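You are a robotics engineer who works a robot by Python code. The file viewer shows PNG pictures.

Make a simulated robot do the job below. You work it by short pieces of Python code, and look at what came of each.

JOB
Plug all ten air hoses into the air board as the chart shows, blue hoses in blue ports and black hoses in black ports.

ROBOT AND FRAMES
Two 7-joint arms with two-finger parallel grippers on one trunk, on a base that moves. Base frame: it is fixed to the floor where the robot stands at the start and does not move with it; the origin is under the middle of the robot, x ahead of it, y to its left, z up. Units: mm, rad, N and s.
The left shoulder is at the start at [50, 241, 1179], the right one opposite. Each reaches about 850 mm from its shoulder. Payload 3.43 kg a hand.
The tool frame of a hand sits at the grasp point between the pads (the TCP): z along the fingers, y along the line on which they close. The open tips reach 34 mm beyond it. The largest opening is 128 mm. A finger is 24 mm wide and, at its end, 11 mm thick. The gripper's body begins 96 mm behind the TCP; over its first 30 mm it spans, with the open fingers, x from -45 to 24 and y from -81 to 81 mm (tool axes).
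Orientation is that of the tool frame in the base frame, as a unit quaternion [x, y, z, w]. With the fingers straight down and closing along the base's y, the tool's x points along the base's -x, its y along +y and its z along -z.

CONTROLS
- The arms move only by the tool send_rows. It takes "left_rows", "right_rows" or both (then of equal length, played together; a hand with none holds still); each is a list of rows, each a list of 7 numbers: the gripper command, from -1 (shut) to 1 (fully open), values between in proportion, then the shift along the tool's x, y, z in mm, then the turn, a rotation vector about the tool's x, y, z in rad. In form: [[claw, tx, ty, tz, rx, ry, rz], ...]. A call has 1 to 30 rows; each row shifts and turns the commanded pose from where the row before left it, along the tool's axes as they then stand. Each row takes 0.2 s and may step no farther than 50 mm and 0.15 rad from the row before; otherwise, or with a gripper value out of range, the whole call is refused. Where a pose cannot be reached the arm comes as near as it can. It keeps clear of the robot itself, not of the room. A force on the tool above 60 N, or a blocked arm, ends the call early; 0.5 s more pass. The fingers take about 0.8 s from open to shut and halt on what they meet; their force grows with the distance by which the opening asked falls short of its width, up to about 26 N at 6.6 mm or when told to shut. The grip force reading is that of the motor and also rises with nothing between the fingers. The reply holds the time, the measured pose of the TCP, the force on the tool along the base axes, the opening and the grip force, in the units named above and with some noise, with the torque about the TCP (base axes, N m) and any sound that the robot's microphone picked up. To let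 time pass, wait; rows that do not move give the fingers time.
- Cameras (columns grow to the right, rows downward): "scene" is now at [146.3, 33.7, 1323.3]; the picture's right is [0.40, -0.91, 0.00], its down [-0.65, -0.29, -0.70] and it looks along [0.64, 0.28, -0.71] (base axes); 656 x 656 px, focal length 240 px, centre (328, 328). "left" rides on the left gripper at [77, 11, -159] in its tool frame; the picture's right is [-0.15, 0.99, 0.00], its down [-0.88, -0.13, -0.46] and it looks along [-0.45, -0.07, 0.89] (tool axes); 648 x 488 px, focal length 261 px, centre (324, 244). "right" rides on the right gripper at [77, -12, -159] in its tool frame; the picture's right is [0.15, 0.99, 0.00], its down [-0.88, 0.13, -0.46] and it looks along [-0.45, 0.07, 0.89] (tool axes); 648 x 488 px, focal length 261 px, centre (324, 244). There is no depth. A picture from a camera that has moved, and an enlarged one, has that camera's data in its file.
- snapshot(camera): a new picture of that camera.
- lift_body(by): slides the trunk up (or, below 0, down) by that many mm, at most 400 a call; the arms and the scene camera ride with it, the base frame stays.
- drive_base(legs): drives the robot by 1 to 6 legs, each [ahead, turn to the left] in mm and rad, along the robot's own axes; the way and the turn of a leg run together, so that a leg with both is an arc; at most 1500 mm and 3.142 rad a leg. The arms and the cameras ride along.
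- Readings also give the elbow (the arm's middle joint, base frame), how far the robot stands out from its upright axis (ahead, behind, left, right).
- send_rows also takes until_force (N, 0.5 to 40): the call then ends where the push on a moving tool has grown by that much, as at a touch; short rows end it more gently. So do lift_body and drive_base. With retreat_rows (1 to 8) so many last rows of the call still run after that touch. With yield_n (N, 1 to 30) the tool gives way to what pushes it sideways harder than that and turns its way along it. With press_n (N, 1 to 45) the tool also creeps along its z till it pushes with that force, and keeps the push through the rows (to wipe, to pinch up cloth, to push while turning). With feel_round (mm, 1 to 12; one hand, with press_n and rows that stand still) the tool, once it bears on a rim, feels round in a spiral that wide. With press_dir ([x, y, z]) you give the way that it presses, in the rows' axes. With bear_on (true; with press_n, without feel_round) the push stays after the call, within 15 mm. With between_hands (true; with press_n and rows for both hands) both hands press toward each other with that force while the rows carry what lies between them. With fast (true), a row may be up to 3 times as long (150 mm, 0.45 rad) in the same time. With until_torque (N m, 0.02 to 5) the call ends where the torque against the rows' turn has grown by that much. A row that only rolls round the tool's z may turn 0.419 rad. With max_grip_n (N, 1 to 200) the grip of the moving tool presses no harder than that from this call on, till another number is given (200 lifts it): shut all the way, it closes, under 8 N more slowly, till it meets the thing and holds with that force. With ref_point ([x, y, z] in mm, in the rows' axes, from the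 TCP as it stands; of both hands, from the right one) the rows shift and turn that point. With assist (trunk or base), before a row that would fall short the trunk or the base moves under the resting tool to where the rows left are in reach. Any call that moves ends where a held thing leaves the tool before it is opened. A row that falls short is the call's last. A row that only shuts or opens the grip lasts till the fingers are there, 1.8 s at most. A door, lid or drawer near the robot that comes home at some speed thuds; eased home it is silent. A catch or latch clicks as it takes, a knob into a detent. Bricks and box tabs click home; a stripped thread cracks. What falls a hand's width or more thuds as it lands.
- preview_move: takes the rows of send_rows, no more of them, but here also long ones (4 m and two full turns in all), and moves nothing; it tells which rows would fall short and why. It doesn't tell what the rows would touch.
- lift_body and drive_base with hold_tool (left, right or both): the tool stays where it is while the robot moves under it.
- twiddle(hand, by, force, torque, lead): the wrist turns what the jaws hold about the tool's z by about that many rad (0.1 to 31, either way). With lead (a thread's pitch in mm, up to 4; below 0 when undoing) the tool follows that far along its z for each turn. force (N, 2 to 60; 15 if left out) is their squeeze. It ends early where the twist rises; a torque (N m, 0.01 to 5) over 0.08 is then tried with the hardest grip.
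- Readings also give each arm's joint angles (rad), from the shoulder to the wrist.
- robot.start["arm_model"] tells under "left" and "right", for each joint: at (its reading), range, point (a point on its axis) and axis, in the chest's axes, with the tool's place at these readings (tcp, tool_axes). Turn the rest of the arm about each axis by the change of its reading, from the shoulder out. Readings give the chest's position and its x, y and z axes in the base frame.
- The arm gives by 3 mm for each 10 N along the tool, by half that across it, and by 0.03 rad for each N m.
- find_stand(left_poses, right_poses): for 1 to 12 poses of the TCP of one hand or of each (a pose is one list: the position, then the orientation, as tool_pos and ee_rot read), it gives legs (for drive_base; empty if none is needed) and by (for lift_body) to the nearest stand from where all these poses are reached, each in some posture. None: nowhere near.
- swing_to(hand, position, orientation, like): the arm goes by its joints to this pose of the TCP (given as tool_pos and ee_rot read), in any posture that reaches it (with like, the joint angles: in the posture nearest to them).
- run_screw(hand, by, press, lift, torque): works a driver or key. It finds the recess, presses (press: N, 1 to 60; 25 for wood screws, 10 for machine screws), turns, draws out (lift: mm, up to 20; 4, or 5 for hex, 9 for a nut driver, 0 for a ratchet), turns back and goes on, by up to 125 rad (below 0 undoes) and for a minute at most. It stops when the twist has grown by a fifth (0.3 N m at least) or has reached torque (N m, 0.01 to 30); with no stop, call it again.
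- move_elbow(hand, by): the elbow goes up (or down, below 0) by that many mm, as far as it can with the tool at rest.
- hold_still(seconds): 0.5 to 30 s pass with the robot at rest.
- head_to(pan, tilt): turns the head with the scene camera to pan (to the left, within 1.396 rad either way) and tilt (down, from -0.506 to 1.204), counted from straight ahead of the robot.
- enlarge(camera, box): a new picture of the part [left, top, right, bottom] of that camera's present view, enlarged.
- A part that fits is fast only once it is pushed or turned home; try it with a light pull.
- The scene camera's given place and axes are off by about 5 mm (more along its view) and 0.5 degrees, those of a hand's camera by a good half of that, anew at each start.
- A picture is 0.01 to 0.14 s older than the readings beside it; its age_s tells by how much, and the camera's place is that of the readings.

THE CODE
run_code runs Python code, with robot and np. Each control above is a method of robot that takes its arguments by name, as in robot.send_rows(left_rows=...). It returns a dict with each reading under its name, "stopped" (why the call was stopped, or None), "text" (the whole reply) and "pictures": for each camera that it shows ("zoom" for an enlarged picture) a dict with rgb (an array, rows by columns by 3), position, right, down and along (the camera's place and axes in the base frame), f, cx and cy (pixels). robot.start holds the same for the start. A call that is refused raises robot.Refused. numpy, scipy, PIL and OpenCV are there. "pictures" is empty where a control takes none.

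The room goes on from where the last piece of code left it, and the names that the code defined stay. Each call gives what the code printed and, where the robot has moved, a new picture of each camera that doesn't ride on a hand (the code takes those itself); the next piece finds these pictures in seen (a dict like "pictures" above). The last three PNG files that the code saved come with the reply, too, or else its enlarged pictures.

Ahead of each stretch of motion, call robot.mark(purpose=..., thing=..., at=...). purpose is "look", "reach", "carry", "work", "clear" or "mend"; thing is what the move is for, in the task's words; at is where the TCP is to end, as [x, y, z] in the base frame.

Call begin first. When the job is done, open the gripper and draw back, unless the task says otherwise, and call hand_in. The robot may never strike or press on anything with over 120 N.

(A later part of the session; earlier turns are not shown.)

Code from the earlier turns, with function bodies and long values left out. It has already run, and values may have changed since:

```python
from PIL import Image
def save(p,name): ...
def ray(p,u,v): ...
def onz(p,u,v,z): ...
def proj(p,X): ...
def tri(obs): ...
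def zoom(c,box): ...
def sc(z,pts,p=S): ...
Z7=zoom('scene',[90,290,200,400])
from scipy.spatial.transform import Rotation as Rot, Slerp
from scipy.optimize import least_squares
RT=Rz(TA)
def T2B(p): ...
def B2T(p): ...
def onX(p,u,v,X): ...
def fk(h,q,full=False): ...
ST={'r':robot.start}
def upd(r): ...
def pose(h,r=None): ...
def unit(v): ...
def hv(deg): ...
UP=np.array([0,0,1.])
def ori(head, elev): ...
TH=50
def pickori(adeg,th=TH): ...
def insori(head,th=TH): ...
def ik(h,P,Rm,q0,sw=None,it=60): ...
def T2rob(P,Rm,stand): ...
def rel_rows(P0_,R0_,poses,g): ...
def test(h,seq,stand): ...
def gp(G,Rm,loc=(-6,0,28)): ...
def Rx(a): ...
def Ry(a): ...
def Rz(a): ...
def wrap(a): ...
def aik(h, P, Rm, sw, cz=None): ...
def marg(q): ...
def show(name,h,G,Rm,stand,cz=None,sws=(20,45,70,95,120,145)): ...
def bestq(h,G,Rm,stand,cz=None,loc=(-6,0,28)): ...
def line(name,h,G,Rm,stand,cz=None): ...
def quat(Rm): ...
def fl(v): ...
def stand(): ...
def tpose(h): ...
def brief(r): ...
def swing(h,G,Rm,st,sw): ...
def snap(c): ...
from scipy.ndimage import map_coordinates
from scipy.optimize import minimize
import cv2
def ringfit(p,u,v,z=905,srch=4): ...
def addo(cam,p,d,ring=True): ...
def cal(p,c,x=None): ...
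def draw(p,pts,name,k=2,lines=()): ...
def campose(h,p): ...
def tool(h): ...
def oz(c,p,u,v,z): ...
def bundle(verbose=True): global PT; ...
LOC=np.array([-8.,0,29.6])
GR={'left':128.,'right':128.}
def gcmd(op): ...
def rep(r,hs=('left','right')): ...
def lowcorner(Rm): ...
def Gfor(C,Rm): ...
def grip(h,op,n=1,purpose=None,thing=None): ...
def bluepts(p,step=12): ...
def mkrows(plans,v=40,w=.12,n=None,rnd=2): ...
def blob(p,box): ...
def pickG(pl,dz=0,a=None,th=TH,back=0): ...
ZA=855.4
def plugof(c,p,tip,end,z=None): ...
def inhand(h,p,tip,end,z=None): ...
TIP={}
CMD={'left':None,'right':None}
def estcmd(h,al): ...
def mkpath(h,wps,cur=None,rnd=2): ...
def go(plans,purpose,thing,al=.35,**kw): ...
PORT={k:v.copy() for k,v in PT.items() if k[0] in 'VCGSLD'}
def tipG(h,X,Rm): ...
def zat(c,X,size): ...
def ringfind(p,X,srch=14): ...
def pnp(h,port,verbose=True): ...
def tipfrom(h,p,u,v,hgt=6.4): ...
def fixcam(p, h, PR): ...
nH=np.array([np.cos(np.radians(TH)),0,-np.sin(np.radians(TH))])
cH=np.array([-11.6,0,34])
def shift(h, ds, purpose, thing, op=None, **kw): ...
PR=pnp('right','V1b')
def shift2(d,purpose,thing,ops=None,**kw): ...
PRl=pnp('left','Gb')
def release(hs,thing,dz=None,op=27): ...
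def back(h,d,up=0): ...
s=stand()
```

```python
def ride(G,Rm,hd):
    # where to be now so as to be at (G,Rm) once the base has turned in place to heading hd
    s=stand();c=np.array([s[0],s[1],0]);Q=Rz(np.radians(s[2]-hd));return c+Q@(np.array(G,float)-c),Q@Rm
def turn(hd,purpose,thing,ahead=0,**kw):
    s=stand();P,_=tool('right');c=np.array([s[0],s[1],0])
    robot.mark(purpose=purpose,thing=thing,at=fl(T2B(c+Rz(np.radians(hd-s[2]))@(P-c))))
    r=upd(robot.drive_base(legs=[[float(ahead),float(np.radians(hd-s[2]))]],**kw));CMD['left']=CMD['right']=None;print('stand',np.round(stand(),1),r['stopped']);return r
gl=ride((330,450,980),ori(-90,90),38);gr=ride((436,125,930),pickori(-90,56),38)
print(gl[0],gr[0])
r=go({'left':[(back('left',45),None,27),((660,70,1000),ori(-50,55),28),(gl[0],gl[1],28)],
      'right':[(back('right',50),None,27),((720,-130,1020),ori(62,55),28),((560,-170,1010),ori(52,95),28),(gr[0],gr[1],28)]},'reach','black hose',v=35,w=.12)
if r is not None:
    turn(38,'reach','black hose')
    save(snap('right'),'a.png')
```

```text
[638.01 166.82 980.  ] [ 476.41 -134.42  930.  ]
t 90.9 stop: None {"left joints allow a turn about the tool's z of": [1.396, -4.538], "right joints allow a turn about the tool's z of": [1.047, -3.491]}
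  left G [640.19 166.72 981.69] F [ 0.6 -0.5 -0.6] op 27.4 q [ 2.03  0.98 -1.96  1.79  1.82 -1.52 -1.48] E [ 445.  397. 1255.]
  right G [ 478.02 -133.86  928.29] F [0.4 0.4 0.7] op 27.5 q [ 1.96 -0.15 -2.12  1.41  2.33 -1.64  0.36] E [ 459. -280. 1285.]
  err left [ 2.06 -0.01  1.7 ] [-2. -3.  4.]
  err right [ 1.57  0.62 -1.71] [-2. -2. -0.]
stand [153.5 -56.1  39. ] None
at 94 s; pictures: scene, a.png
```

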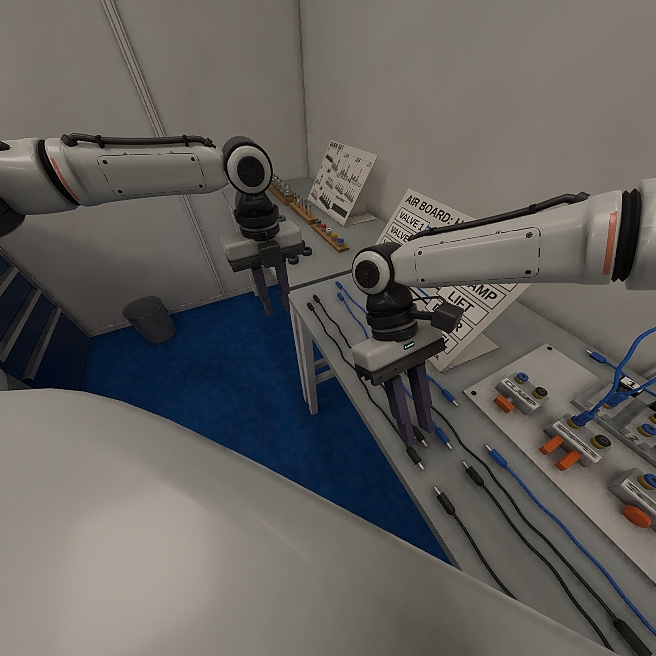

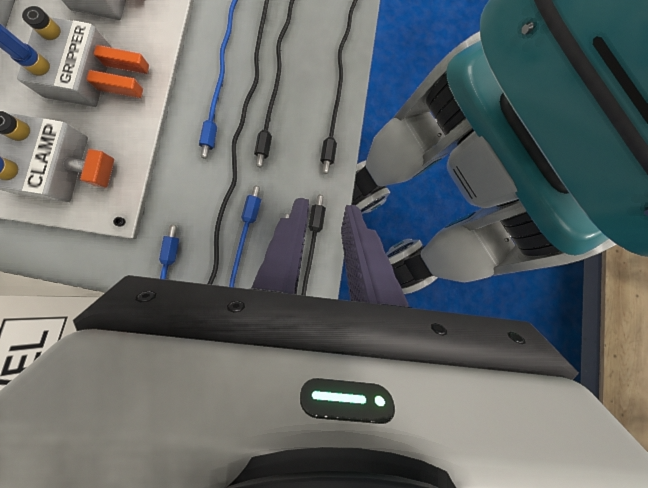

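```python
_t=np.radians(np.arange(6)*60);HEX=np.stack([0*_t,np.cos(_t),np.sin(_t)],1)
BODY=np.vstack([HEX*7.5,HEX*7.5+[-24,0,0],HEX*4.3+[-28.5,0,0]])   # face at x=0, tip at x=14
def colmask(p,col):
    a=cv2.GaussianBlur(p['rgb'],(0,0),.7).astype(np.float32)
    if col=='b': return np.clip(((a[...,2]-a[...,0])/(a.sum(2)+20)-.10)/.10,0,1)
    lum=a.mean(2);bg=np.percentile(lum,70)
    return np.clip((.62-lum/bg)/.2,0,1)*np.clip(1-((a[...,2]-a[...,1])/(lum+10)-.10)/.06,0,1)
def outline(c,F,A): # F face centre (base frame), A columns: axis, side, up
    return cv2.convexHull(proj(c,F+BODY@A.T).astype(np.float32))[:,0].astype(float)
def edgescore(m,hull,d):
    a=hull;b=np.roll(hull,-1,0);Ls=np.linalg.norm(b-a,axis=1);cum=np.r_[0,np.cumsum(Ls)];s=(np.arange(120)+.5)/120*cum[-1];i=np.searchsorted(cum,s)-1
    t=(b-a)[i]/Ls[i,None];P=a[i]+t*(s-cum[i])[:,None];n=np.stack([t[:,1],-t[:,0]],1)
    n*=np.sign(((P-hull.mean(0))*n).sum(1))[:,None];sc=0
    for k in (1,2.5):
        I=P-n*d*k-.5;O=P+n*d*k-.5
        sc+=(map_coordinates(m,[I[:,1],I[:,0]],order=1)-map_coordinates(m,[O[:,1],O[:,0]],order=1)).mean()/2
    return sc
def fitgen(c,m,pf,x0,rng,stp):
    F,A=pf(x0);pm=c['f']/((F-c['position'])@c['along'])
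    f=lambda x,d:-edgescore(m,outline(c,*pf(x)),d*pm)
    import itertools
    g=[np.arange(-r_,r_+1e-6,s_) for r_,s_ in zip(rng,stp)]
    x=min((np.array(x0)+np.array(d) for d in itertools.product(*g)),key=lambda x:f(x,1.2))
    for d in (.8,.3):
        o=minimize(f,x,args=(d,),method='Nelder-Mead',options=dict(xatol=.03,fatol=1e-4,initial_simplex=x+np.vstack([np.zeros(len(x)),np.diag(np.array(stp)*.4)])));x=o.x
    return x,-o.fun
OV=[]
def overlay(p,c,F,A,size=300):
    im=p['rgb'].copy();h=outline(c,F,A);cv2.polylines(im,[np.round((h-.5)*8).astype(np.int32)],True,(0,255,0),1,cv2.LINE_AA,3)
    t=proj(c,F+A[:,0]*14);cv2.drawMarker(im,tuple(int(v) for v in t),(255,0,0),cv2.MARKER_CROSS,9)
    u,v=proj(c,F-A[:,0]*7);s=int(c['f']/((F-c['position'])@c['along'])*80)
    OV.append(cv2.resize(cv2.getRectSubPix(im,(s,s),(float(u),float(v))),(size,size),interpolation=cv2.INTER_AREA))
def flush(name='ov.png'):
    if OV: Image.fromarray(np.hstack(OV)).save(name);OV.clear()
    else: Image.fromarray(np.zeros((8,8,3),np.uint8)).save(name)
def findplug(cam,tip,ad,col,rng=(6,6,10),z=None):
    z=z or ZA;F0=np.array([tip[0],tip[1],z])-hv(ad)*14
    p=snap(cam);c=cal(p,cam);dist=(T2B(F0)-c['position'])@c['along'];p=zat(cam,F0-hv(ad)*7,max(108,110*c['f']/dist));c=cal(p,cam)
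    pf=lambda x:(T2B([x[0],x[1],z]),RT@Rz(np.radians(x[2])))
    x,s=fitgen(c,colmask(p,col),pf,[F0[0],F0[1],ad],rng,(2,2,5));overlay(p,c,*pf(x))
    t=np.array([x[0],x[1],z])+hv(x[2])*14;print(' plug',cam,'tip',t.round(1),'dir %.1f score %.2f'%(x[2],s));return t,x[2]
def pickG(pl,dz=0,th=TH,back=0,a=None):
    t,ad=pl;Rm=pickori(ad if a is None else a,th);C=np.array(t,float)-hv(ad)*(32+back);C[2]=850.5+dz
    return Gfor(C,Rm),Rm
HGT={'left':4.4,'right':4.4}
aH=np.array([np.sin(np.radians(TH)),0,np.cos(np.radians(TH))])
def fithand(h,col):
    p=zoom(h,[255,150,395,255]);c=cal(p,h);P,Rm=campose(h,p)
    def loc(x):
        A=np.stack([aH,np.cross(nH,aH),nH],1)@Rz(np.radians(x[2]));return cH+nH*HGT[h]+aH*x[0]+np.array([0,x[1],0]),A
    def pf(x): F,A=loc(x);return P+Rm@F,Rm@A
    x,s=fitgen(c,colmask(p,col),pf,[18,0,0],(6,1,3),(1.5,1,3));overlay(p,c,*pf(x));F,A=loc(x);TIP[h]=F+A[:,0]*14
    print(' in hand',h,'face ahead of corner %.1f side %.1f yaw %.1f score %.2f'%(*x,s),'tip',TIP[h])
pR=findplug('right',PT['k5R'],-90,'k');findplug('right',PT['b2R'],-90,'b');findplug('right',PT['k1L'],90,'k');flush();print(PT['k5R'],PT['b2R'],PT['k1L'])
```

```text
plug right tip [435.9  81.1 855.4] dir -90.3 score 0.66
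 plug right tip [504.5  82.4 855.4] dir -94.8 score 0.75
 plug right tip [434.   58.  855.4] dir 89.8 score 0.59
[436.38  82.26 855.28] [505.9   83.84 855.46] [434.97  56.31 855.31]
at 94 s; pictures: ov.png
```

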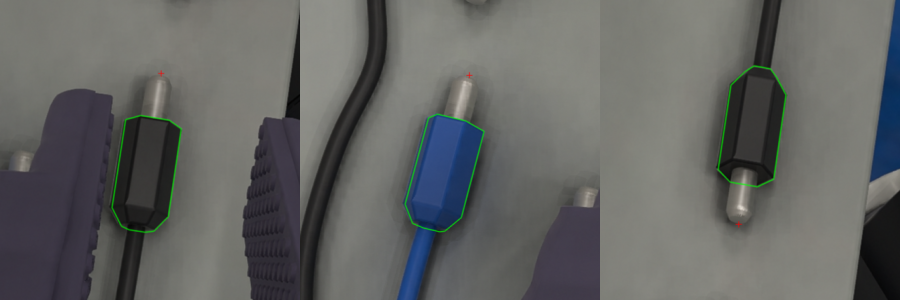

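```python
LT={k:oz('scene',Z7,u,v,ZA) for k,(u,v) in dict(k5=(63,385),k4=(65,323),b2=(237,209),b3=(161,166)).items()};print(LT)
def touchgrip(h,col,thing):
    P,Rm=tool(h);C=P+Rm@lowcorner(Rm);n=int(np.ceil((C[2]-846.5)/2))
    rows=[[gcmd(GR[h])]+fl(Rm.T@np.array([0,0,-2.]))+[0,0,0]]*n
    r=upd(robot.send_rows(**{h+'_rows':rows},until_force=2.5));CMD[h]=None
    P,Rm=tool(h);print(' touch',h,bool(r['stopped']),'corner',(P+Rm@lowcorner(Rm)).round(1),'F',B2T(r[h+'_force']).round(1))
    grip(h,0);fithand(h,col)
G,Rp=pickG(pR,6)
r=go({'right':[(G+[0,3,25],Rp,24),(G,Rp,24)],'left':[(pickG((LT['k5'],90),60,th=85,back=10)[0],pickori(90,85),26)]},'reach','black hose',v=25)
touchgrip('right','k','black hose');flush()
```

```text
{'k5': array([442.26, 597.97, 855.4 ]), 'k4': array([473.68, 623.56, 855.4 ]), 'b2': array([547.09, 596.95, 855.4 ]), 'b3': array([570.49, 654.26, 855.4 ])}
t 96.0 stop: None {"left joints allow a turn about the tool's z of": [1.047, -4.887], "right joints allow a turn about the tool's z of": [1.396, -3.491]}
  right G [435.34 113.29 862.24] F [ 0.3  0.2 -0.1] op 24.4 q [ 1.74 -0.18 -2.16  1.32  2.22 -1.68  0.38] E [ 533.   32. 1222.]
  left G [442.25 557.09 916.9 ] F [ 0.6 -0.4  0. ] op 26.7 q [ 1.75  0.55 -1.94  1.02  1.76 -1.4  -1.82] E [ 161.  449. 1221.]
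  err right [-0.84  0.2   0.05] [-1. -0.  4.]
  err left [ 0.12 -2.11  1.71] [ 1.  4. -3.]
 touch right True corner [435.8 113.9 850. ] F [-0.2 -0.   1.4]
right opening 14.7 grip 25.8 F [0.2 0.3 0. ] None
 in hand right face ahead of corner 18.7 side 0.3 yaw 2.6 score 0.43 tip [16.25 -0.35 51.62]
at 99 s; pictures: scene, ov.png
```

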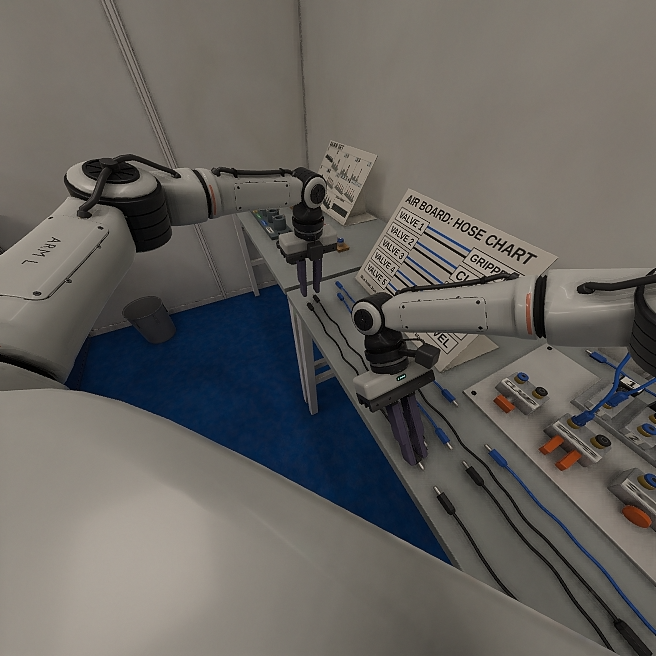

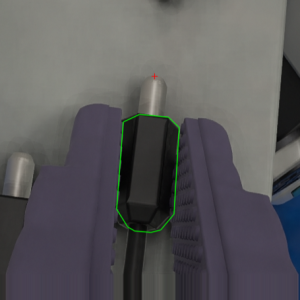

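```python
def second(hfirst,plfirst,h,guess,col,thing,op=24):
    t,ad=plfirst;G0=np.array(t,float)-hv(ad)*32
    G,Rp=pickG(guess,24,back=6)
    r=go({hfirst:[(np.r_[(G0-hv(ad)*4)[:2],882],pickori(ad,62),0),(np.r_[(G0-hv(ad)*16)[:2],903],pickori(ad,90),0)],h:[(G,Rp,op)]},'reach',thing,v=20,w=.11)
    if r is None: return None
    return findplug(h,guess[0],guess[1],col,rng=(8,16,10))
pL=second('right',pR,'left',(LT['k5'],90),'k','black hose');flush()
```

```text
t 100.7 stop: None {"left joints allow a turn about the tool's z of": [1.92, -5.411], "right joints allow a turn about the tool's z of": [2.967, -3.665]}
  right G [435.16 129.44 902.53] F [-0.4 -0.9 -1. ] op 14.7 q [ 2.06  0.28 -2.06  2.08  1.85 -1.06  0.72] E [ 601.  -92. 1311.]
  left G [442.41 558.76 879.2 ] F [-0.1 -0.4  0.1] op 24.7 q [ 1.77  0.48 -2.16  1.51  1.12 -1.35 -1.09] E [ 175.  440. 1222.]
  err right [-0.86  0.35 -0.48] [1. 4. 7.]
  err left [ 0.17 -1.04 -0.94] [-4.  1. -2.]
 plug left tip [442.5 596.5 855.4] dir 88.2 score 0.65
at 101 s; pictures: scene, ov.png
```

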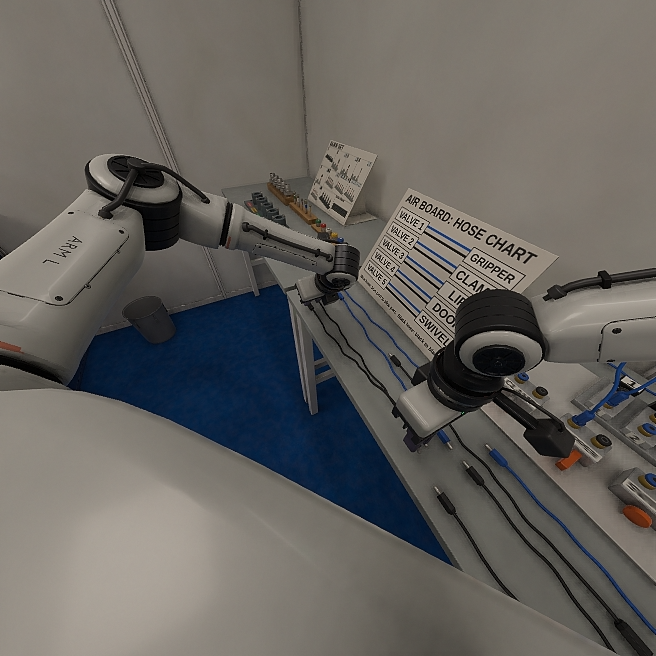

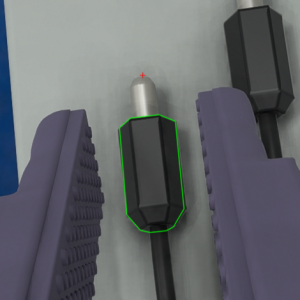

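```python
G,Rp=pickG(pL,6)
r=go({'left':[(G,Rp,24)]},'reach','black hose',v=15,quiet=True)
touchgrip('left','k','black hose');flush()
gl=ride((630,20,1040),insori(-15),3);gr=ride((640,-140,1040),insori(62),3);print(gl[0],gr[0])
if 13<ST['r']['left_opening']<16:
    r=go({'left':[((443,550,920),ori(-90,120),0),((460,440,1020),ori(-50,75),0),(gl[0],gl[1],0)],
      'right':[((450,140,950),ori(92,78),0),((520,150,1020),ori(96,52),0),(gr[0],gr[1],0)]},'carry','black hose, valve 1 to gripper',v=35,w=.12)
    if r is not None: turn(3,'carry','black hose, valve 1 to gripper')
```

```text
touch left True corner [441.6 562.8 850.4] F [0.5 0.  0.4]
left opening 14.5 grip 25.6 F [ 0.2 -0.4  1.2] None
 in hand left face ahead of corner 19.9 side -0.0 yaw -1.0 score 0.54 tip [17.2   0.24 52.42]
[ 494.3   285.57 1040.  ] [ 596.42  161.99 1040.  ]
t 109.0 stop: None {"left joints allow a turn about the tool's z of": [5.411, -2.443], "right joints allow a turn about the tool's z of": [3.491, -2.793]}
  left G [ 493.2   285.03 1040.12] F [-0.2  0.1  0.3] op 14.4 q [ 1.88  0.64 -1.76  2.38  0.85 -1.32  1.59] E [ 127.  454. 1256.]
  right G [ 596.31  162.39 1039.29] F [-0.3  0.5 -0.1] op 14.7 q [ 2.02  1.16 -1.99  2.14  1.85 -0.61 -0.18] E [ 619. -345. 1230.]
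  err left [-1.07 -0.63  0.11] [3. 1. 2.]
  err right [-0.11  0.37 -0.77] [ 2.  0. -0.]
stand [152.  -51.6   3.5] None
at 111 s; pictures: scene, ov.png
```

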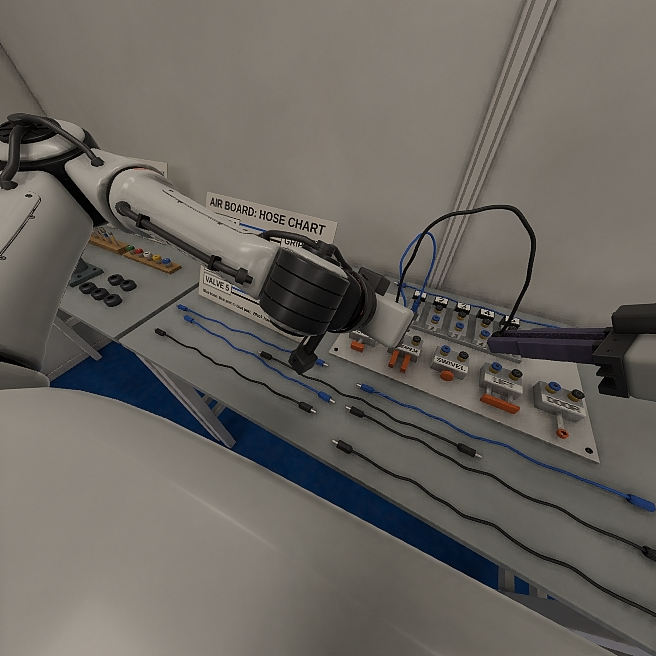

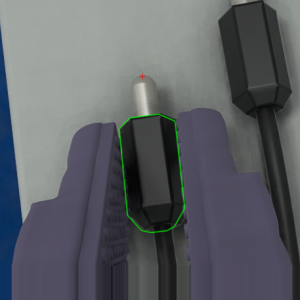

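```python
def offs(h,port,show=True,cross=True):
    PR=pnp(h,port,verbose=False);X=PR[0]+PR[1]@TIP[h];d=X-PORT[port];print(' offset',h,port,d.round(2),'tilt',np.degrees((PR[1]@aH)[:2]).round(1))
    if show:
        z=zat(h,PORT[port]+[0,0,8],108);c=fixcam(z,h,PR);im=z['rgb'].copy()
        for Y,colr in ((X,(255,0,0)),(PORT[port],(0,255,0))): cv2.drawMarker(im,tuple(int(v) for v in proj(c,T2B(Y))),colr,cv2.MARKER_CROSS,12)
        u,v=proj(c,T2B(PORT[port]+[0,0,10]));OV.append(cv2.getRectSubPix(im,(300,300),(float(u),float(v))))
    return PR,d
def crossview(h,port,PRs):
    o='left' if h=='right' else 'right';X=PRs[h][0]+PRs[h][1]@TIP[h]
    for cam in (o,'scene'):
        c=cal(snap(cam),cam);W=T2B(PORT[port]+[0,0,10]);u,v=proj(c,W);dd=(W-c['position'])@c['along']
        if dd<30 or not(15<u<633 and 15<v<(300 if cam!='scene' else 640)): continue
        z=zat(cam,PORT[port]+[0,0,10],108 if cam!='scene' else 60);c=fixcam(z,cam,PRs[cam]) if cam!='scene' else cal(z,cam);im=z['rgb'].copy()
        for Y,colr in ((X,(255,0,0)),(X+[0,0,42.5],(255,0,0)),(PORT[port],(0,255,0))): cv2.drawMarker(im,tuple(int(v) for v in proj(c,T2B(Y))),colr,cv2.MARKER_CROSS,12)
        u,v=proj(c,W);OV.append(cv2.getRectSubPix(im,(300,300),(float(u),float(v))))
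def check(pl,pr):
    PRs={};D={}
    for h,p in (('left',pl),('right',pr)): PRs[h],D[h]=offs(h,p)
    flush('a.png')
    for h,p in (('left',pl),('right',pr)): crossview(h,p,PRs)
    flush('b.png');return D
RR=insori(62);RL=insori(-12)
r=go({'left':[((690,-22,1000),RL,0),(tipG('left',PORT['Gk']+[0,0,25],RL),RL,0),(tipG('left',PORT['Gk']+[0,0,6],RL),RL,0)],
      'right':[((790,-110,1020),RR,0),(tipG('right',PORT['V1k']+[-3,-12,35],RR),RR,0),(tipG('right',PORT['V1k']+[0,0,6],RR),RR,0)]},'carry','black hose, valve 1 to gripper',v=28,w=.1)
D=check('Gk','V1k')
```

```text
t 114.4 stop: None {"left joints allow a turn about the tool's z of": [5.411, -2.793], "right joints allow a turn about the tool's z of": [4.014, -2.269]}
  left G [720.13 -26.44 938.87] F [-0.8  0.4 -0.4] op 14.4 q [ 1.65  0.36 -1.9   1.94  0.6  -1.17  1.64] E [ 481.  303. 1197.]
  right G [860.27   3.82 939.57] F [ 0.5 -0.6  0.5] op 14.7 q [ 1.52  0.33 -1.75  0.96  2.19 -0.61 -0.72] E [ 520. -351. 1162.]
  err left [ 0.71 -0.26 -0.89] [-0.  1.  3.]
  err right [0.02 0.66 0.92] [ 1. -1.  1.]
 offset left Gk [-0.36 -0.4   3.5 ] tilt [-0.1  0. ]
 offset right V1k [ 0.85 -1.47  7.09] tilt [0.2 0.3]
at 115 s; pictures: scene, a.png, b.png
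```

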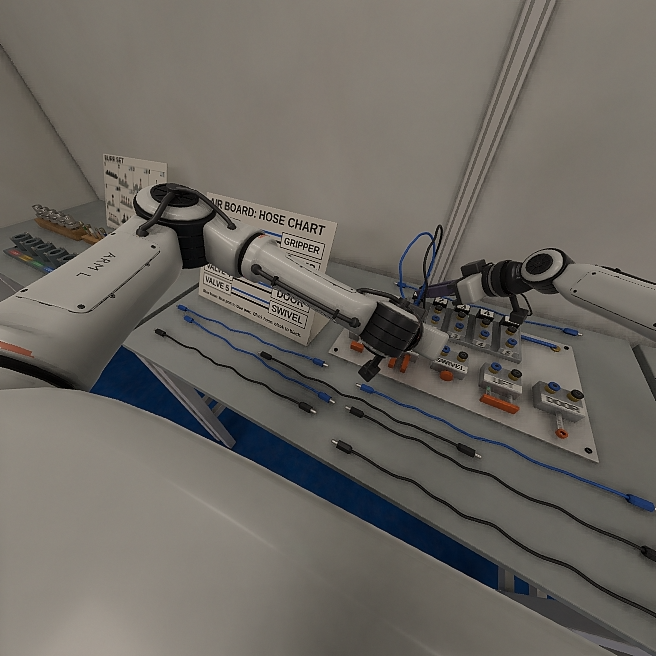

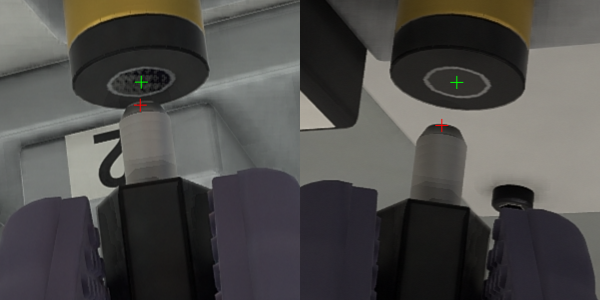

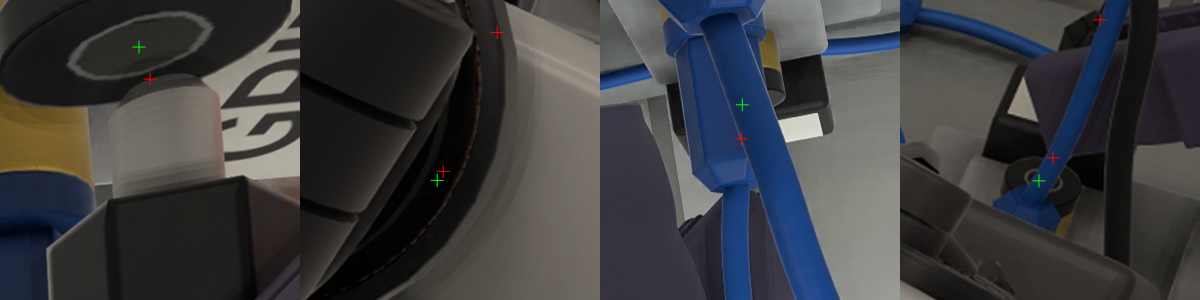

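```python
HGT={'left':4.9,'right':4.8}
def push(h,port,d,thing,extra=10.0):
    tot=d[2]+14+extra;first=min(max(d[2]-2.5,0.3),5);rest=tot-first;n=int(np.ceil(rest/3.2))
    P,Rm=tool(h);ds=[(-d[0],-d[1],-first),(0,0,-.3)]+[(0,0,-(rest-.3)/n)]*n
    rows=[[-1.]+fl(Rm.T@np.array(x,float))+[0,0,0] for x in ds]
    robot.mark(purpose='work',thing=thing,at=fl(T2B(P+[-d[0],-d[1],-d[2]-14])))
    r=upd(robot.send_rows(**{h+'_rows':rows},until_force=21));CMD[h]=None
    F=B2T(r[h+'_force']);print('push',h,port,'stop',r['stopped'],'heard',r.get('heard'),'F',F.round(1))
    PR,dd=offs(h,port);FZ[h]=F[2];return r.get('heard'),dd
FZ={}
def tug(ports,thing):
    d={h:[(0,0,(max(FZ[h],0)*.62+3.8)/3)]*3 for h in ports};rows={}
    for h,ds in d.items():
        P,Rm=tool(h);rows[h+'_rows']=[[-1.]+fl(Rm.T@np.array(x,float))+[0,0,0] for x in ds];CMD[h]=None
    robot.mark(purpose='work',thing=thing+', light pull',at=fl(T2B(P)))
    r=upd(robot.send_rows(**rows));ok=True
    for h,p in ports.items():
        F=B2T(r[h+'_force']);FZ[h]=F[2];print('tug',h,'F',F.round(1));PR,dd=offs(h,p);ok=ok and dd[2]<-12.5 and F[2]<-1.5
    return ok
th='black hose, valve 1 to gripper'
s1_,d1=push('right','V1k',np.array([0.85,-1.8,7.0]),th)
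if s1_:
    s2_,d2=push('left','Gk',np.array([-1.3,0.5,3.2]),th)
    if s2_: print(tug({'left':'Gk','right':'V1k'},th))
flush()
```

```text
push right V1k stop None heard snap F [-2.5 -3.  12.1]
 offset right V1k [  0.46   0.38 -14.62] tilt [0.7 0.9]
push left Gk stop None heard snap F [-3.5  5.9 13.7]
 offset left Gk [  0.84  -0.63 -14.16] tilt [1.  0.1]
tug left F [-2.5  2.9 -3.7]
 offset left Gk [  0.78  -0.63 -14.14] tilt [-0.4  0.2]
tug right F [ 0.  -2.  -0.8]
 offset right V1k [ -0.96   3.66 -11.94] tilt [0.  0.2]
False
at 121 s; pictures: scene, ov.png
```

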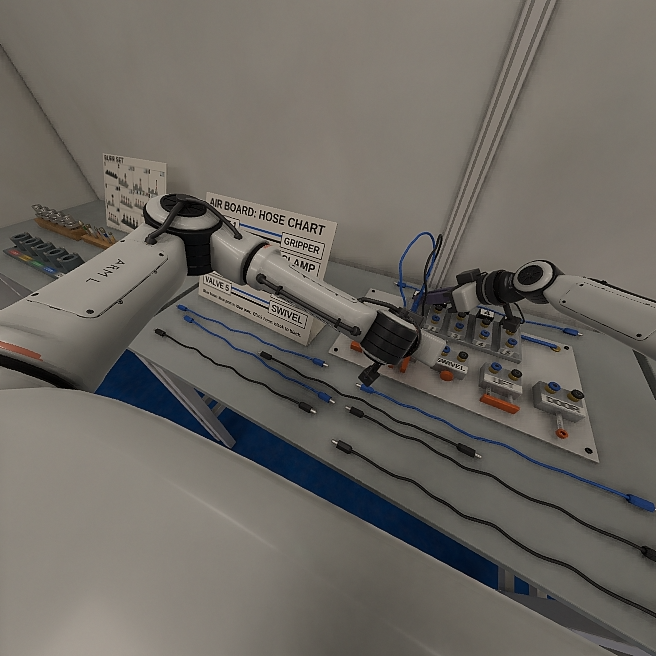

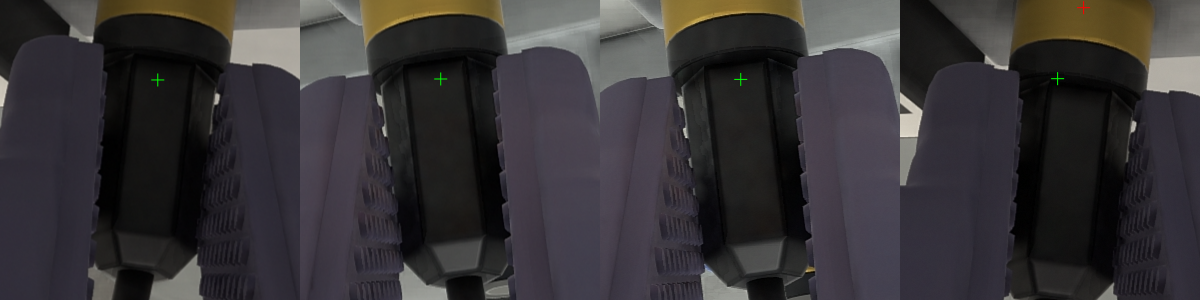

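```python
pnp('right','V1k')
DONE={'V1b','Gb','V1k','Gk'}
def pnp(h,port,verbose=True):
    obs=[]
    pf=snap(h);cf=cal(pf,h);near=sorted(PORT,key=lambda k:np.linalg.norm(PORT[k]-PORT[port]))
    for k in near:
        if k in DONE: continue
        X=T2B(PORT[k]);d=(X-cf['position'])@cf['along']
        if d<50 or d>400:continue
        u,v=proj(cf,X)
        if not(30<u<618 and 20<v<300):continue
        z=zoom(h,[round(u-54),round(max(0,v-40)),round(u+54),round(max(0,v-40))+81]);o=ringfind(cal(z,h),X,int(4.5*z['f']/d))
        if o is not None and o[1]>14 and o[2]>.72: obs.append((k,z,o[0]))
        if len(obs)>=6:break
    P,Rm=campose(h,pf)
    def res(x):
        Rd=Rot.from_rotvec(x[3:]).as_matrix();out=[]
        for k,z,uv in obs:
            X=Rd.T@(T2B(PORT[k])-P-x[:3])+P;out.append((proj(cal(z,h),X)-uv)/(.6 if k==port else 1.2))
        return np.concatenate(out+[x[:3]/1.8,x[3:]/.004])
    while True:
        o=least_squares(res,np.zeros(6));x=o.x
        if len(obs)<3 or np.abs(o.fun[:-6]).max()<3:break
        obs.pop(int(np.abs(o.fun[:-6]).argmax())//2)
    sd=np.sqrt(np.diag(np.linalg.inv(o.jac.T@o.jac)))[:3]
    if verbose or sd.max()>.5: print(' pnp',h,[k for k,_,_ in obs],'shift',B2T(x[:3]),'sd',sd,'res',np.abs(o.fun[:-6]).max().round(1) if obs else None)
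    return B2T(P+x[:3]),RT.T@Rot.from_rotvec(x[3:]).as_matrix()@Rm
PR=pnp('right','V1k');print(PR[0]+PR[1]@TIP['right']-PORT['V1k']);save(snap('right'),'a.png')
```

```text
pnp right [] shift [0. 0. 0.] rot [0. 0. 0.] sd [1.8 1.8 1.8] res None
 pnp right ['V2k', 'V2b', 'V3k', 'V3b', 'Ck', 'Cb'] shift [ 1.43 -3.26 -2.68] sd [0.06 0.14 0.12] res 1.1
[  0.5    0.41 -14.61]
at 121 s; pictures: a.png
```

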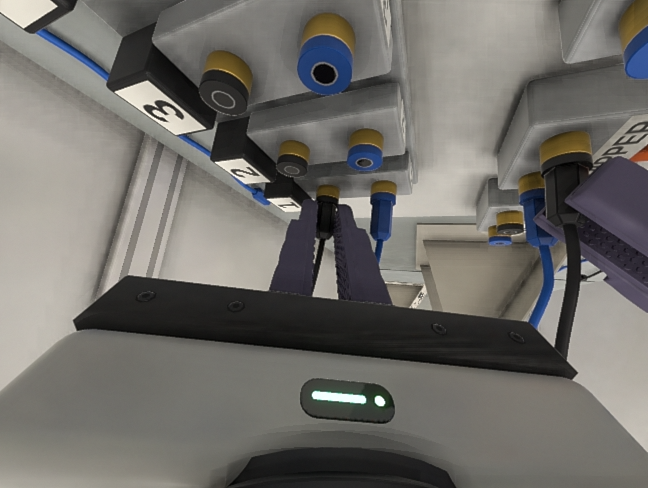

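```python
release(('left','right'),th,{'left':-2},op=25)
gl=ride((340,450,980),ori(-90,90),39);gr=ride((469,152,930),pickori(-90,56),39)
r=go({'left':[(back('left',50),None,25),((640,20,1000),ori(-40,55),26),(gl[0],gl[1],26)],
      'right':[(back('right',60),None,25),((760,-150,1020),ori(62,55),26),((580,-130,1010),ori(58,95),26),(gr[0],gr[1],24)]},'reach','black hose',v=35,w=.12)
save(zat('scene',(790,0,1010),170),'a.png')
if r is not None:
    turn(39,'reach','black hose')
    pR=findplug('right',PT['k4R'],-90,'k');flush();save(zat('scene',(790,0,1010),240),'b.png')
```

```text
released [(24.6, array([-0.2,  0.3, -0.4])), (24.3, array([ 0.3, -0.2,  0.4]))]
t 126.5 stop: None {"left joints allow a turn about the tool's z of": [1.396, -4.538], "right joints allow a turn about the tool's z of": [1.222, -3.316]}
  left G [597.47 247.78 977.72] F [ 0.  -0.6  0.3] op 25.7 q [ 1.98  0.92 -1.91  1.73  1.81 -1.52 -1.49] E [ 362.  436. 1259.]
  right G [525.03 -70.15 930.49] F [-0.6  0.6  0.5] op 24.3 q [ 1.94 -0.15 -2.16  1.27  2.32 -1.69  0.26] E [ 502. -208. 1276.]
  err left [ 0.95  0.43 -2.28] [-1. -1. -2.]
  err right [-3.41 -0.04  0.51] [-0. -4.  2.]
stand [153.6 -54.5  39.5] None
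 plug right tip [468.2 108.3 855.4] dir -90.7 score 0.63
Traceback (most recent call last):
  File "code59", line 8, in <module>
    pR=findplug('right',PT['k4R'],-90,'k');flush();save(zat('scene',(790,0,1010),240),'b.png')
                                                        ~~~^^^^^^^^^^^^^^^^^^^^^^^^^^
  File "code42", line 6, in zat
    return zoom(c,[round(u-a),round(v-b),round(u+a),round(v+b)])
  File "code3", line 17, in zoom
    return robot.enlarge(camera=c,box=[int(b) for b in box])['pictures']['zoom']
           ~~~~~~~~~~~~~^^^^^^^^^^^^^^^^^^^^^^^^^^^^^^^^^^^^
Refused: 794 is not a number from 0 to 656
at 129 s; pictures: scene, a.png, ov.png
```

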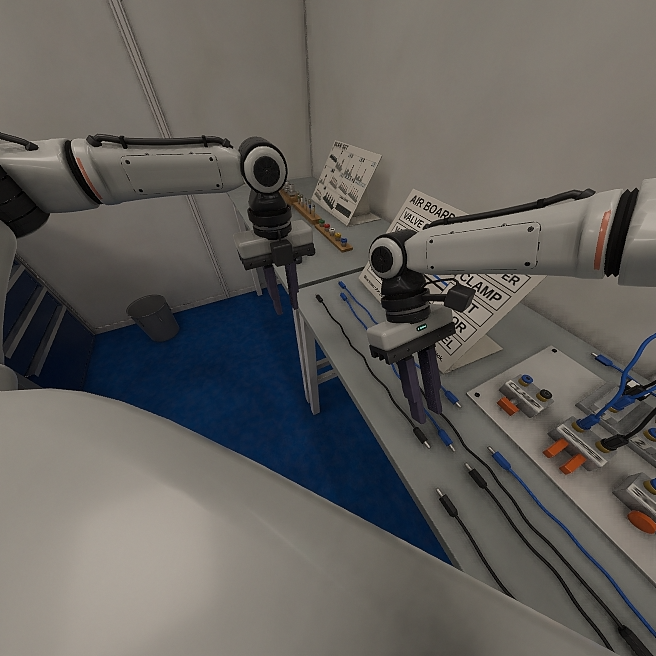

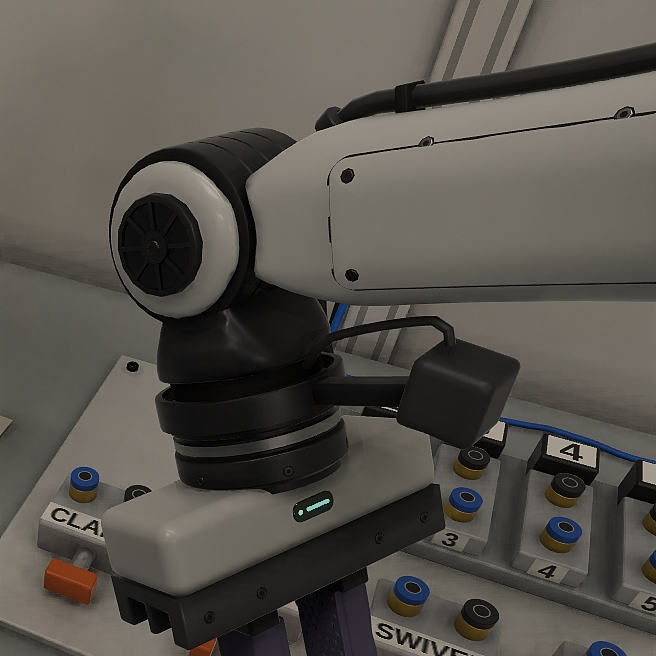

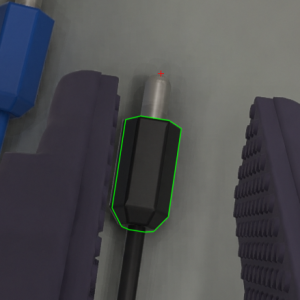

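```python
def zat(c,X,size):
    p=snap(c);u,v=proj(cal(p,c),T2B(X));Hh,Ww=p['rgb'].shape[:2];a=size/2;b=a*Hh/Ww
    u=np.clip(u,a,Ww-a);v=np.clip(v,b,Hh-b)
    return zoom(c,[round(u-a),round(v-b),round(u+a),round(v+b)])
def held(h): return 12.5<ST['r'][h+'_opening']<16
def firstpick(pR,guessL,col,thing,op=24,opL=24,thL=85):
    G,Rp=pickG(pR,6)
    r=go({'right':[(G-hv(pR[1])*3+[0,0,25],Rp,op),(G,Rp,op)],'left':[(pickG(guessL,60,th=thL,back=10)[0],pickori(guessL[1],thL),opL)]},'reach',thing,v=25,quiet=True)
    if r is None: return
    touchgrip('right',col,thing)
    if held('right'): return second('right',pR,'left',guessL,col,thing,op=opL)
pL=firstpick(pR,(LT['k4'],90),'k','black hose');flush()
```

```text
touch right True corner [469.3 140.1 849.3] F [-0.1 -0.3 -0.8]
right opening 14.8 grip 26.0 F [ 1.2 -0.6 -0.2] None
 in hand right face ahead of corner 18.7 side 0.6 yaw 1.9 score 0.42 tip [16.5   0.11 51.31]
t 136.8 stop: None {"left joints allow a turn about the tool's z of": [1.745, -5.236], "right joints allow a turn about the tool's z of": [2.793, -3.665]}
  right G [467.79 155.48 902.88] F [ 0.3 -0.6  0.3] op 14.8 q [ 2.02  0.29 -2.07  1.95  1.87 -1.1   0.61] E [ 605.  -85. 1305.]
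  left G [473.85 586.69 880.1 ] F [-0.2  0.7  0.8] op 24.5 q [ 1.72  0.38 -2.15  1.27  1.15 -1.28 -1.21] E [ 200.  427. 1211.]
  err right [-1.03 -0.72 -0.08] [-5. -2. -1.]
  err left [ 0.13  1.07 -0.14] [ 4. -3.  4.]
 plug left tip [474.8 624.3 855.4] dir 89.2 score 0.56
at 137 s; pictures: scene, ov.png
```

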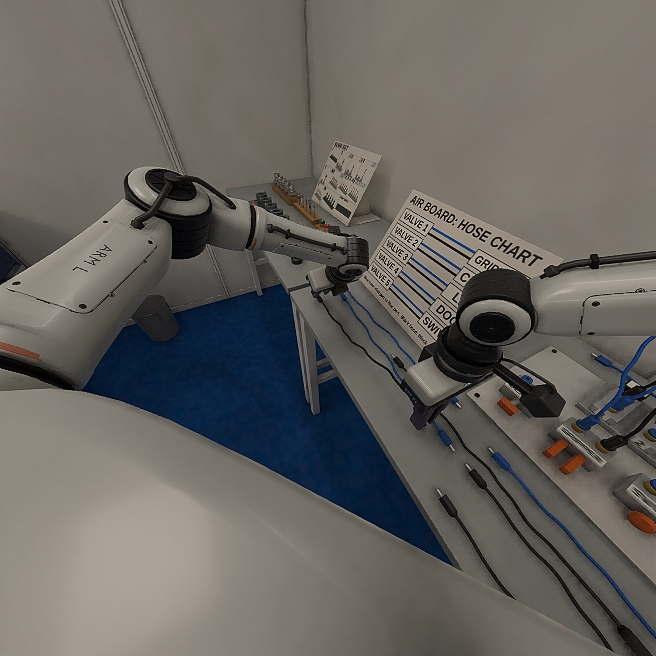

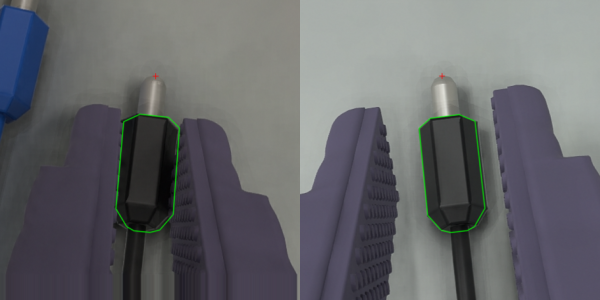

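```python
def lastpick(pL,col,thing,op=24):
    G,Rp=pickG(pL,6)
    r=go({'left':[(G,Rp,op)]},'reach',thing,v=15,quiet=True)
    if r is not None: touchgrip('left',col,thing)
lastpick(pL,'k','black hose');flush()
th='black hose, valve 2 to clamp'
gl=ride((640,70,1040),insori(-12),3);gr=ride((650,-110,1040),insori(55),3);print(gl[0],gr[0])
if held('left'):
    r=go({'left':[((474,575,920),ori(-90,120),0),((480,470,1020),ori(-50,75),0),(gl[0],gl[1],0)],
      'right':[((480,165,950),ori(92,78),0),((530,175,1020),ori(93,52),0),(gr[0],gr[1],0)]},'carry',th,v=35,w=.12)
    if r is not None:
        turn(3,'carry',th);F_s=zat('scene',(790,0,1010),170);save(F_s,'a.png');F_r=snap('right');F_l=snap('left');save(F_r,'b.png')
```

```text
touch left True corner [476.6 592.6 849.6] F [-0.9 -0.2  0.1]
left opening 14.6 grip 26.0 F [-0.2 -0.4  0.3] None
 in hand left face ahead of corner 17.4 side 0.1 yaw -1.2 score 0.49 tip [15.6   0.39 50.43]
[ 470.11  335.29 1040.  ] [ 585.38  196.67 1040.  ]
t 145.3 stop: None {"left joints allow a turn about the tool's z of": [5.061, -2.618], "right joints allow a turn about the tool's z of": [2.618, -3.316]}
  left G [ 469.63  334.66 1043.38] F [-0.7  0.2 -0.2] op 14.6 q [ 1.86  0.8  -1.76  2.4   0.85 -1.28  1.5 ] E [  73.  467. 1244.]
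  right G [ 584.54  198.39 1039.95] F [-0.2 -0.7  0.7] op 14.8 q [ 2.06  1.03 -2.05  2.2   1.47 -0.55  0.35] E [ 629. -304. 1255.]
  err left [-0.42 -0.57  3.54] [-6.  4.  1.]
  err right [-0.86  1.75  0.01] [-2. -1. -1.]
stand [151.8 -56.1   1.1] None
at 148 s; pictures: scene, ov.png, a.png, b.png
```

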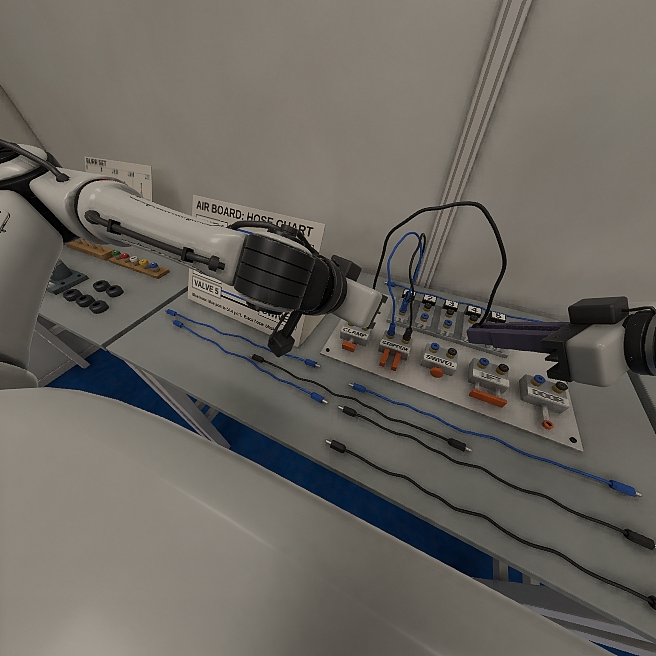

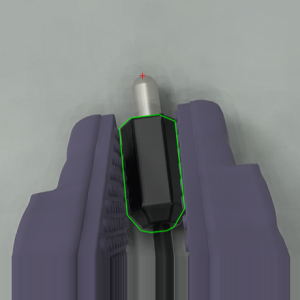

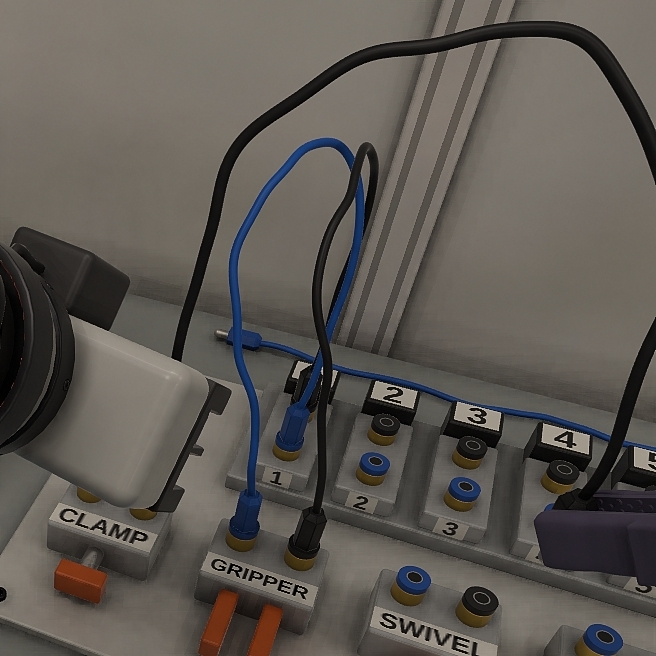

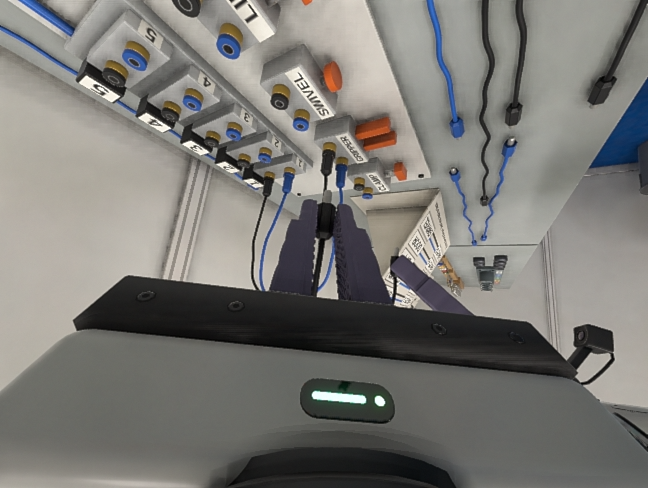

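```python
RR=insori(55);RL=insori(-15)
r=go({'left':[((700,85,1040),RL,0),(tipG('left',PORT['Ck']+[0,0,70],RL),RL,0),(tipG('left',PORT['Ck']+[0,0,7],RL),RL,0)],
      'right':[((790,-100,1045),RR,0),(tipG('right',PORT['V2k']+[-2,-5,70],RR),RR,0),(tipG('right',PORT['V2k']+[0,1,6],RR),RR,0)]},'carry',th,v=25,w=.1)
D=check('Ck','V2k')
```

```text
t 151.0 stop: None {"left joints allow a turn about the tool's z of": [5.061, -3.142], "right joints allow a turn about the tool's z of": [3.84, -2.443]}
  left G [722.28  77.05 939.71] F [-0.3  0.8 -0.3] op 14.6 q [ 1.6   0.81 -1.87  2.11  0.55 -1.    1.4 ] E [ 421.  405. 1180.]
  right G [859.62 -54.3  937.79] F [-0.4  0.7 -0.3] op 14.8 q [ 1.53  0.43 -1.78  1.1   2.04 -0.54 -0.53] E [ 503. -394. 1163.]
  err left [ 1.68 -0.79  1.5 ] [ 1.  2. -1.]
  err right [-0.9  -0.28 -0.6 ] [-1. -4.  0.]
 offset left Ck [0.9  0.38 6.47] tilt [-0.1  0.1]
 offset right V2k [ 0.22 -1.42  4.3 ] tilt [ 0.4 -0. ]
at 151 s; pictures: scene, a.png, b.png
```

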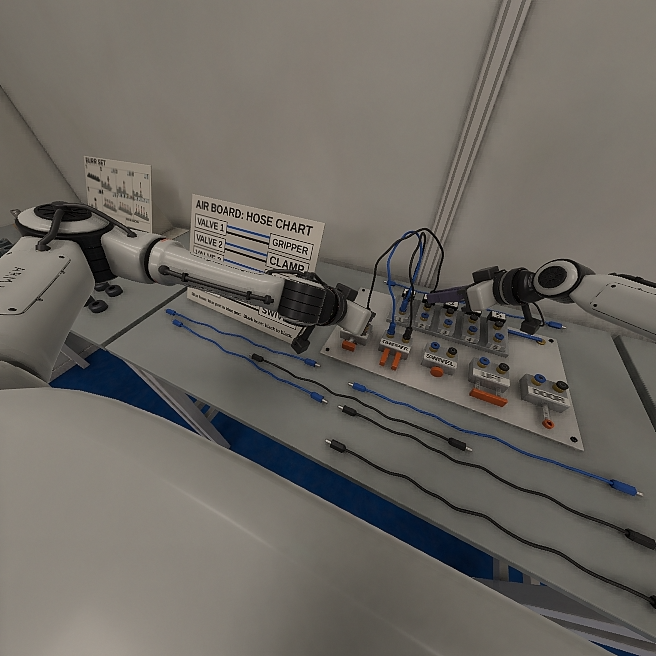

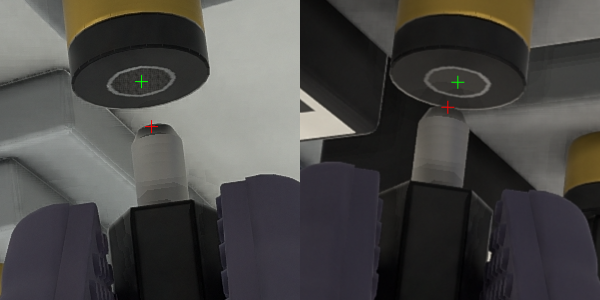

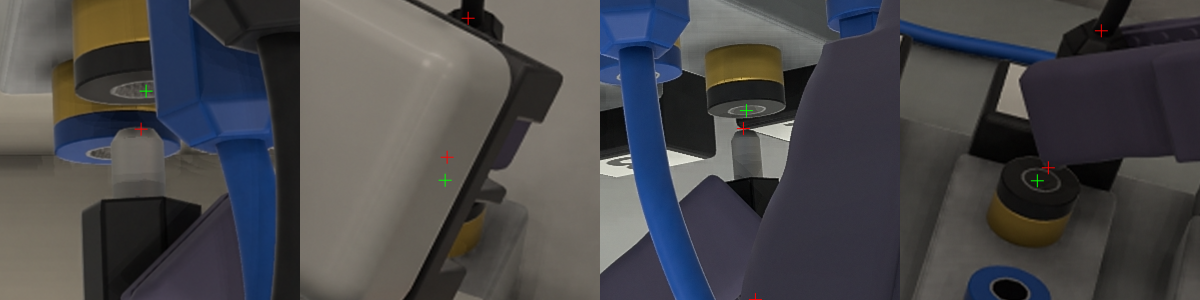

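```python
_fithand=fithand
TY={'left':1.0,'right':-0.45}
def fithand(h,col): _fithand(h,col);TIP[h][1]=TY[h]
for h in TY: TIP[h][1]=TY[h]
def tug(ports,thing):
    d={h:[(0,0,(max(FZ[h],0)*(.62 if h=='left' else .8)+4)/3)]*3 for h in ports};rows={}
    for h,ds in d.items():
        P,Rm=tool(h);rows[h+'_rows']=[[-1.]+fl(Rm.T@np.array(x,float))+[0,0,0] for x in ds];CMD[h]=None
    robot.mark(purpose='work',thing=thing+', light pull',at=fl(T2B(P)))
    r=upd(robot.send_rows(**rows));ok=True
    for h,p in ports.items():
        F=B2T(r[h+'_force']);FZ[h]=F[2];print('tug',h,'F',F.round(1));PR,dd=offs(h,p);ok=ok and dd[2]<-12.5
    return ok
def plugin(pl,pr,dl,dr,th,order=('right','left')):
    ports={'left':pl,'right':pr};ds={'left':np.array(dl,float),'right':np.array(dr,float)}
    for h in order:
        s,d=push(h,ports[h],ds[h],th)
        if not s or 'snap' not in s: flush();return False
        DONE.add(ports[h])
    OV.clear();ok=tug(ports,th);flush();return ok
print(plugin('Ck','V2k',(1.1,1.05,6.3),(0.9,-1.2,4.3),th))
```

```text
push right V2k stop None heard snap F [-6.4 -1.5 10.5]
 offset right V2k [  0.25  -0.5  -13.99] tilt [0.7 0.6]
push left Ck stop None heard snap F [-3.2  0.1 15.5]
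 offset left Ck [ -0.34   0.36 -13.86] tilt [ 1.1 -0.3]
tug left F [ 2.7 -4.2 -4.3]
 offset left Ck [ -0.58   0.42 -13.82] tilt [-0.2 -0.3]
tug right F [-2.1  0.9 -2.8]
 offset right V2k [  0.24  -0.55 -14.33] tilt [0.2 0.1]
True
at 157 s; pictures: scene, ov.png
```

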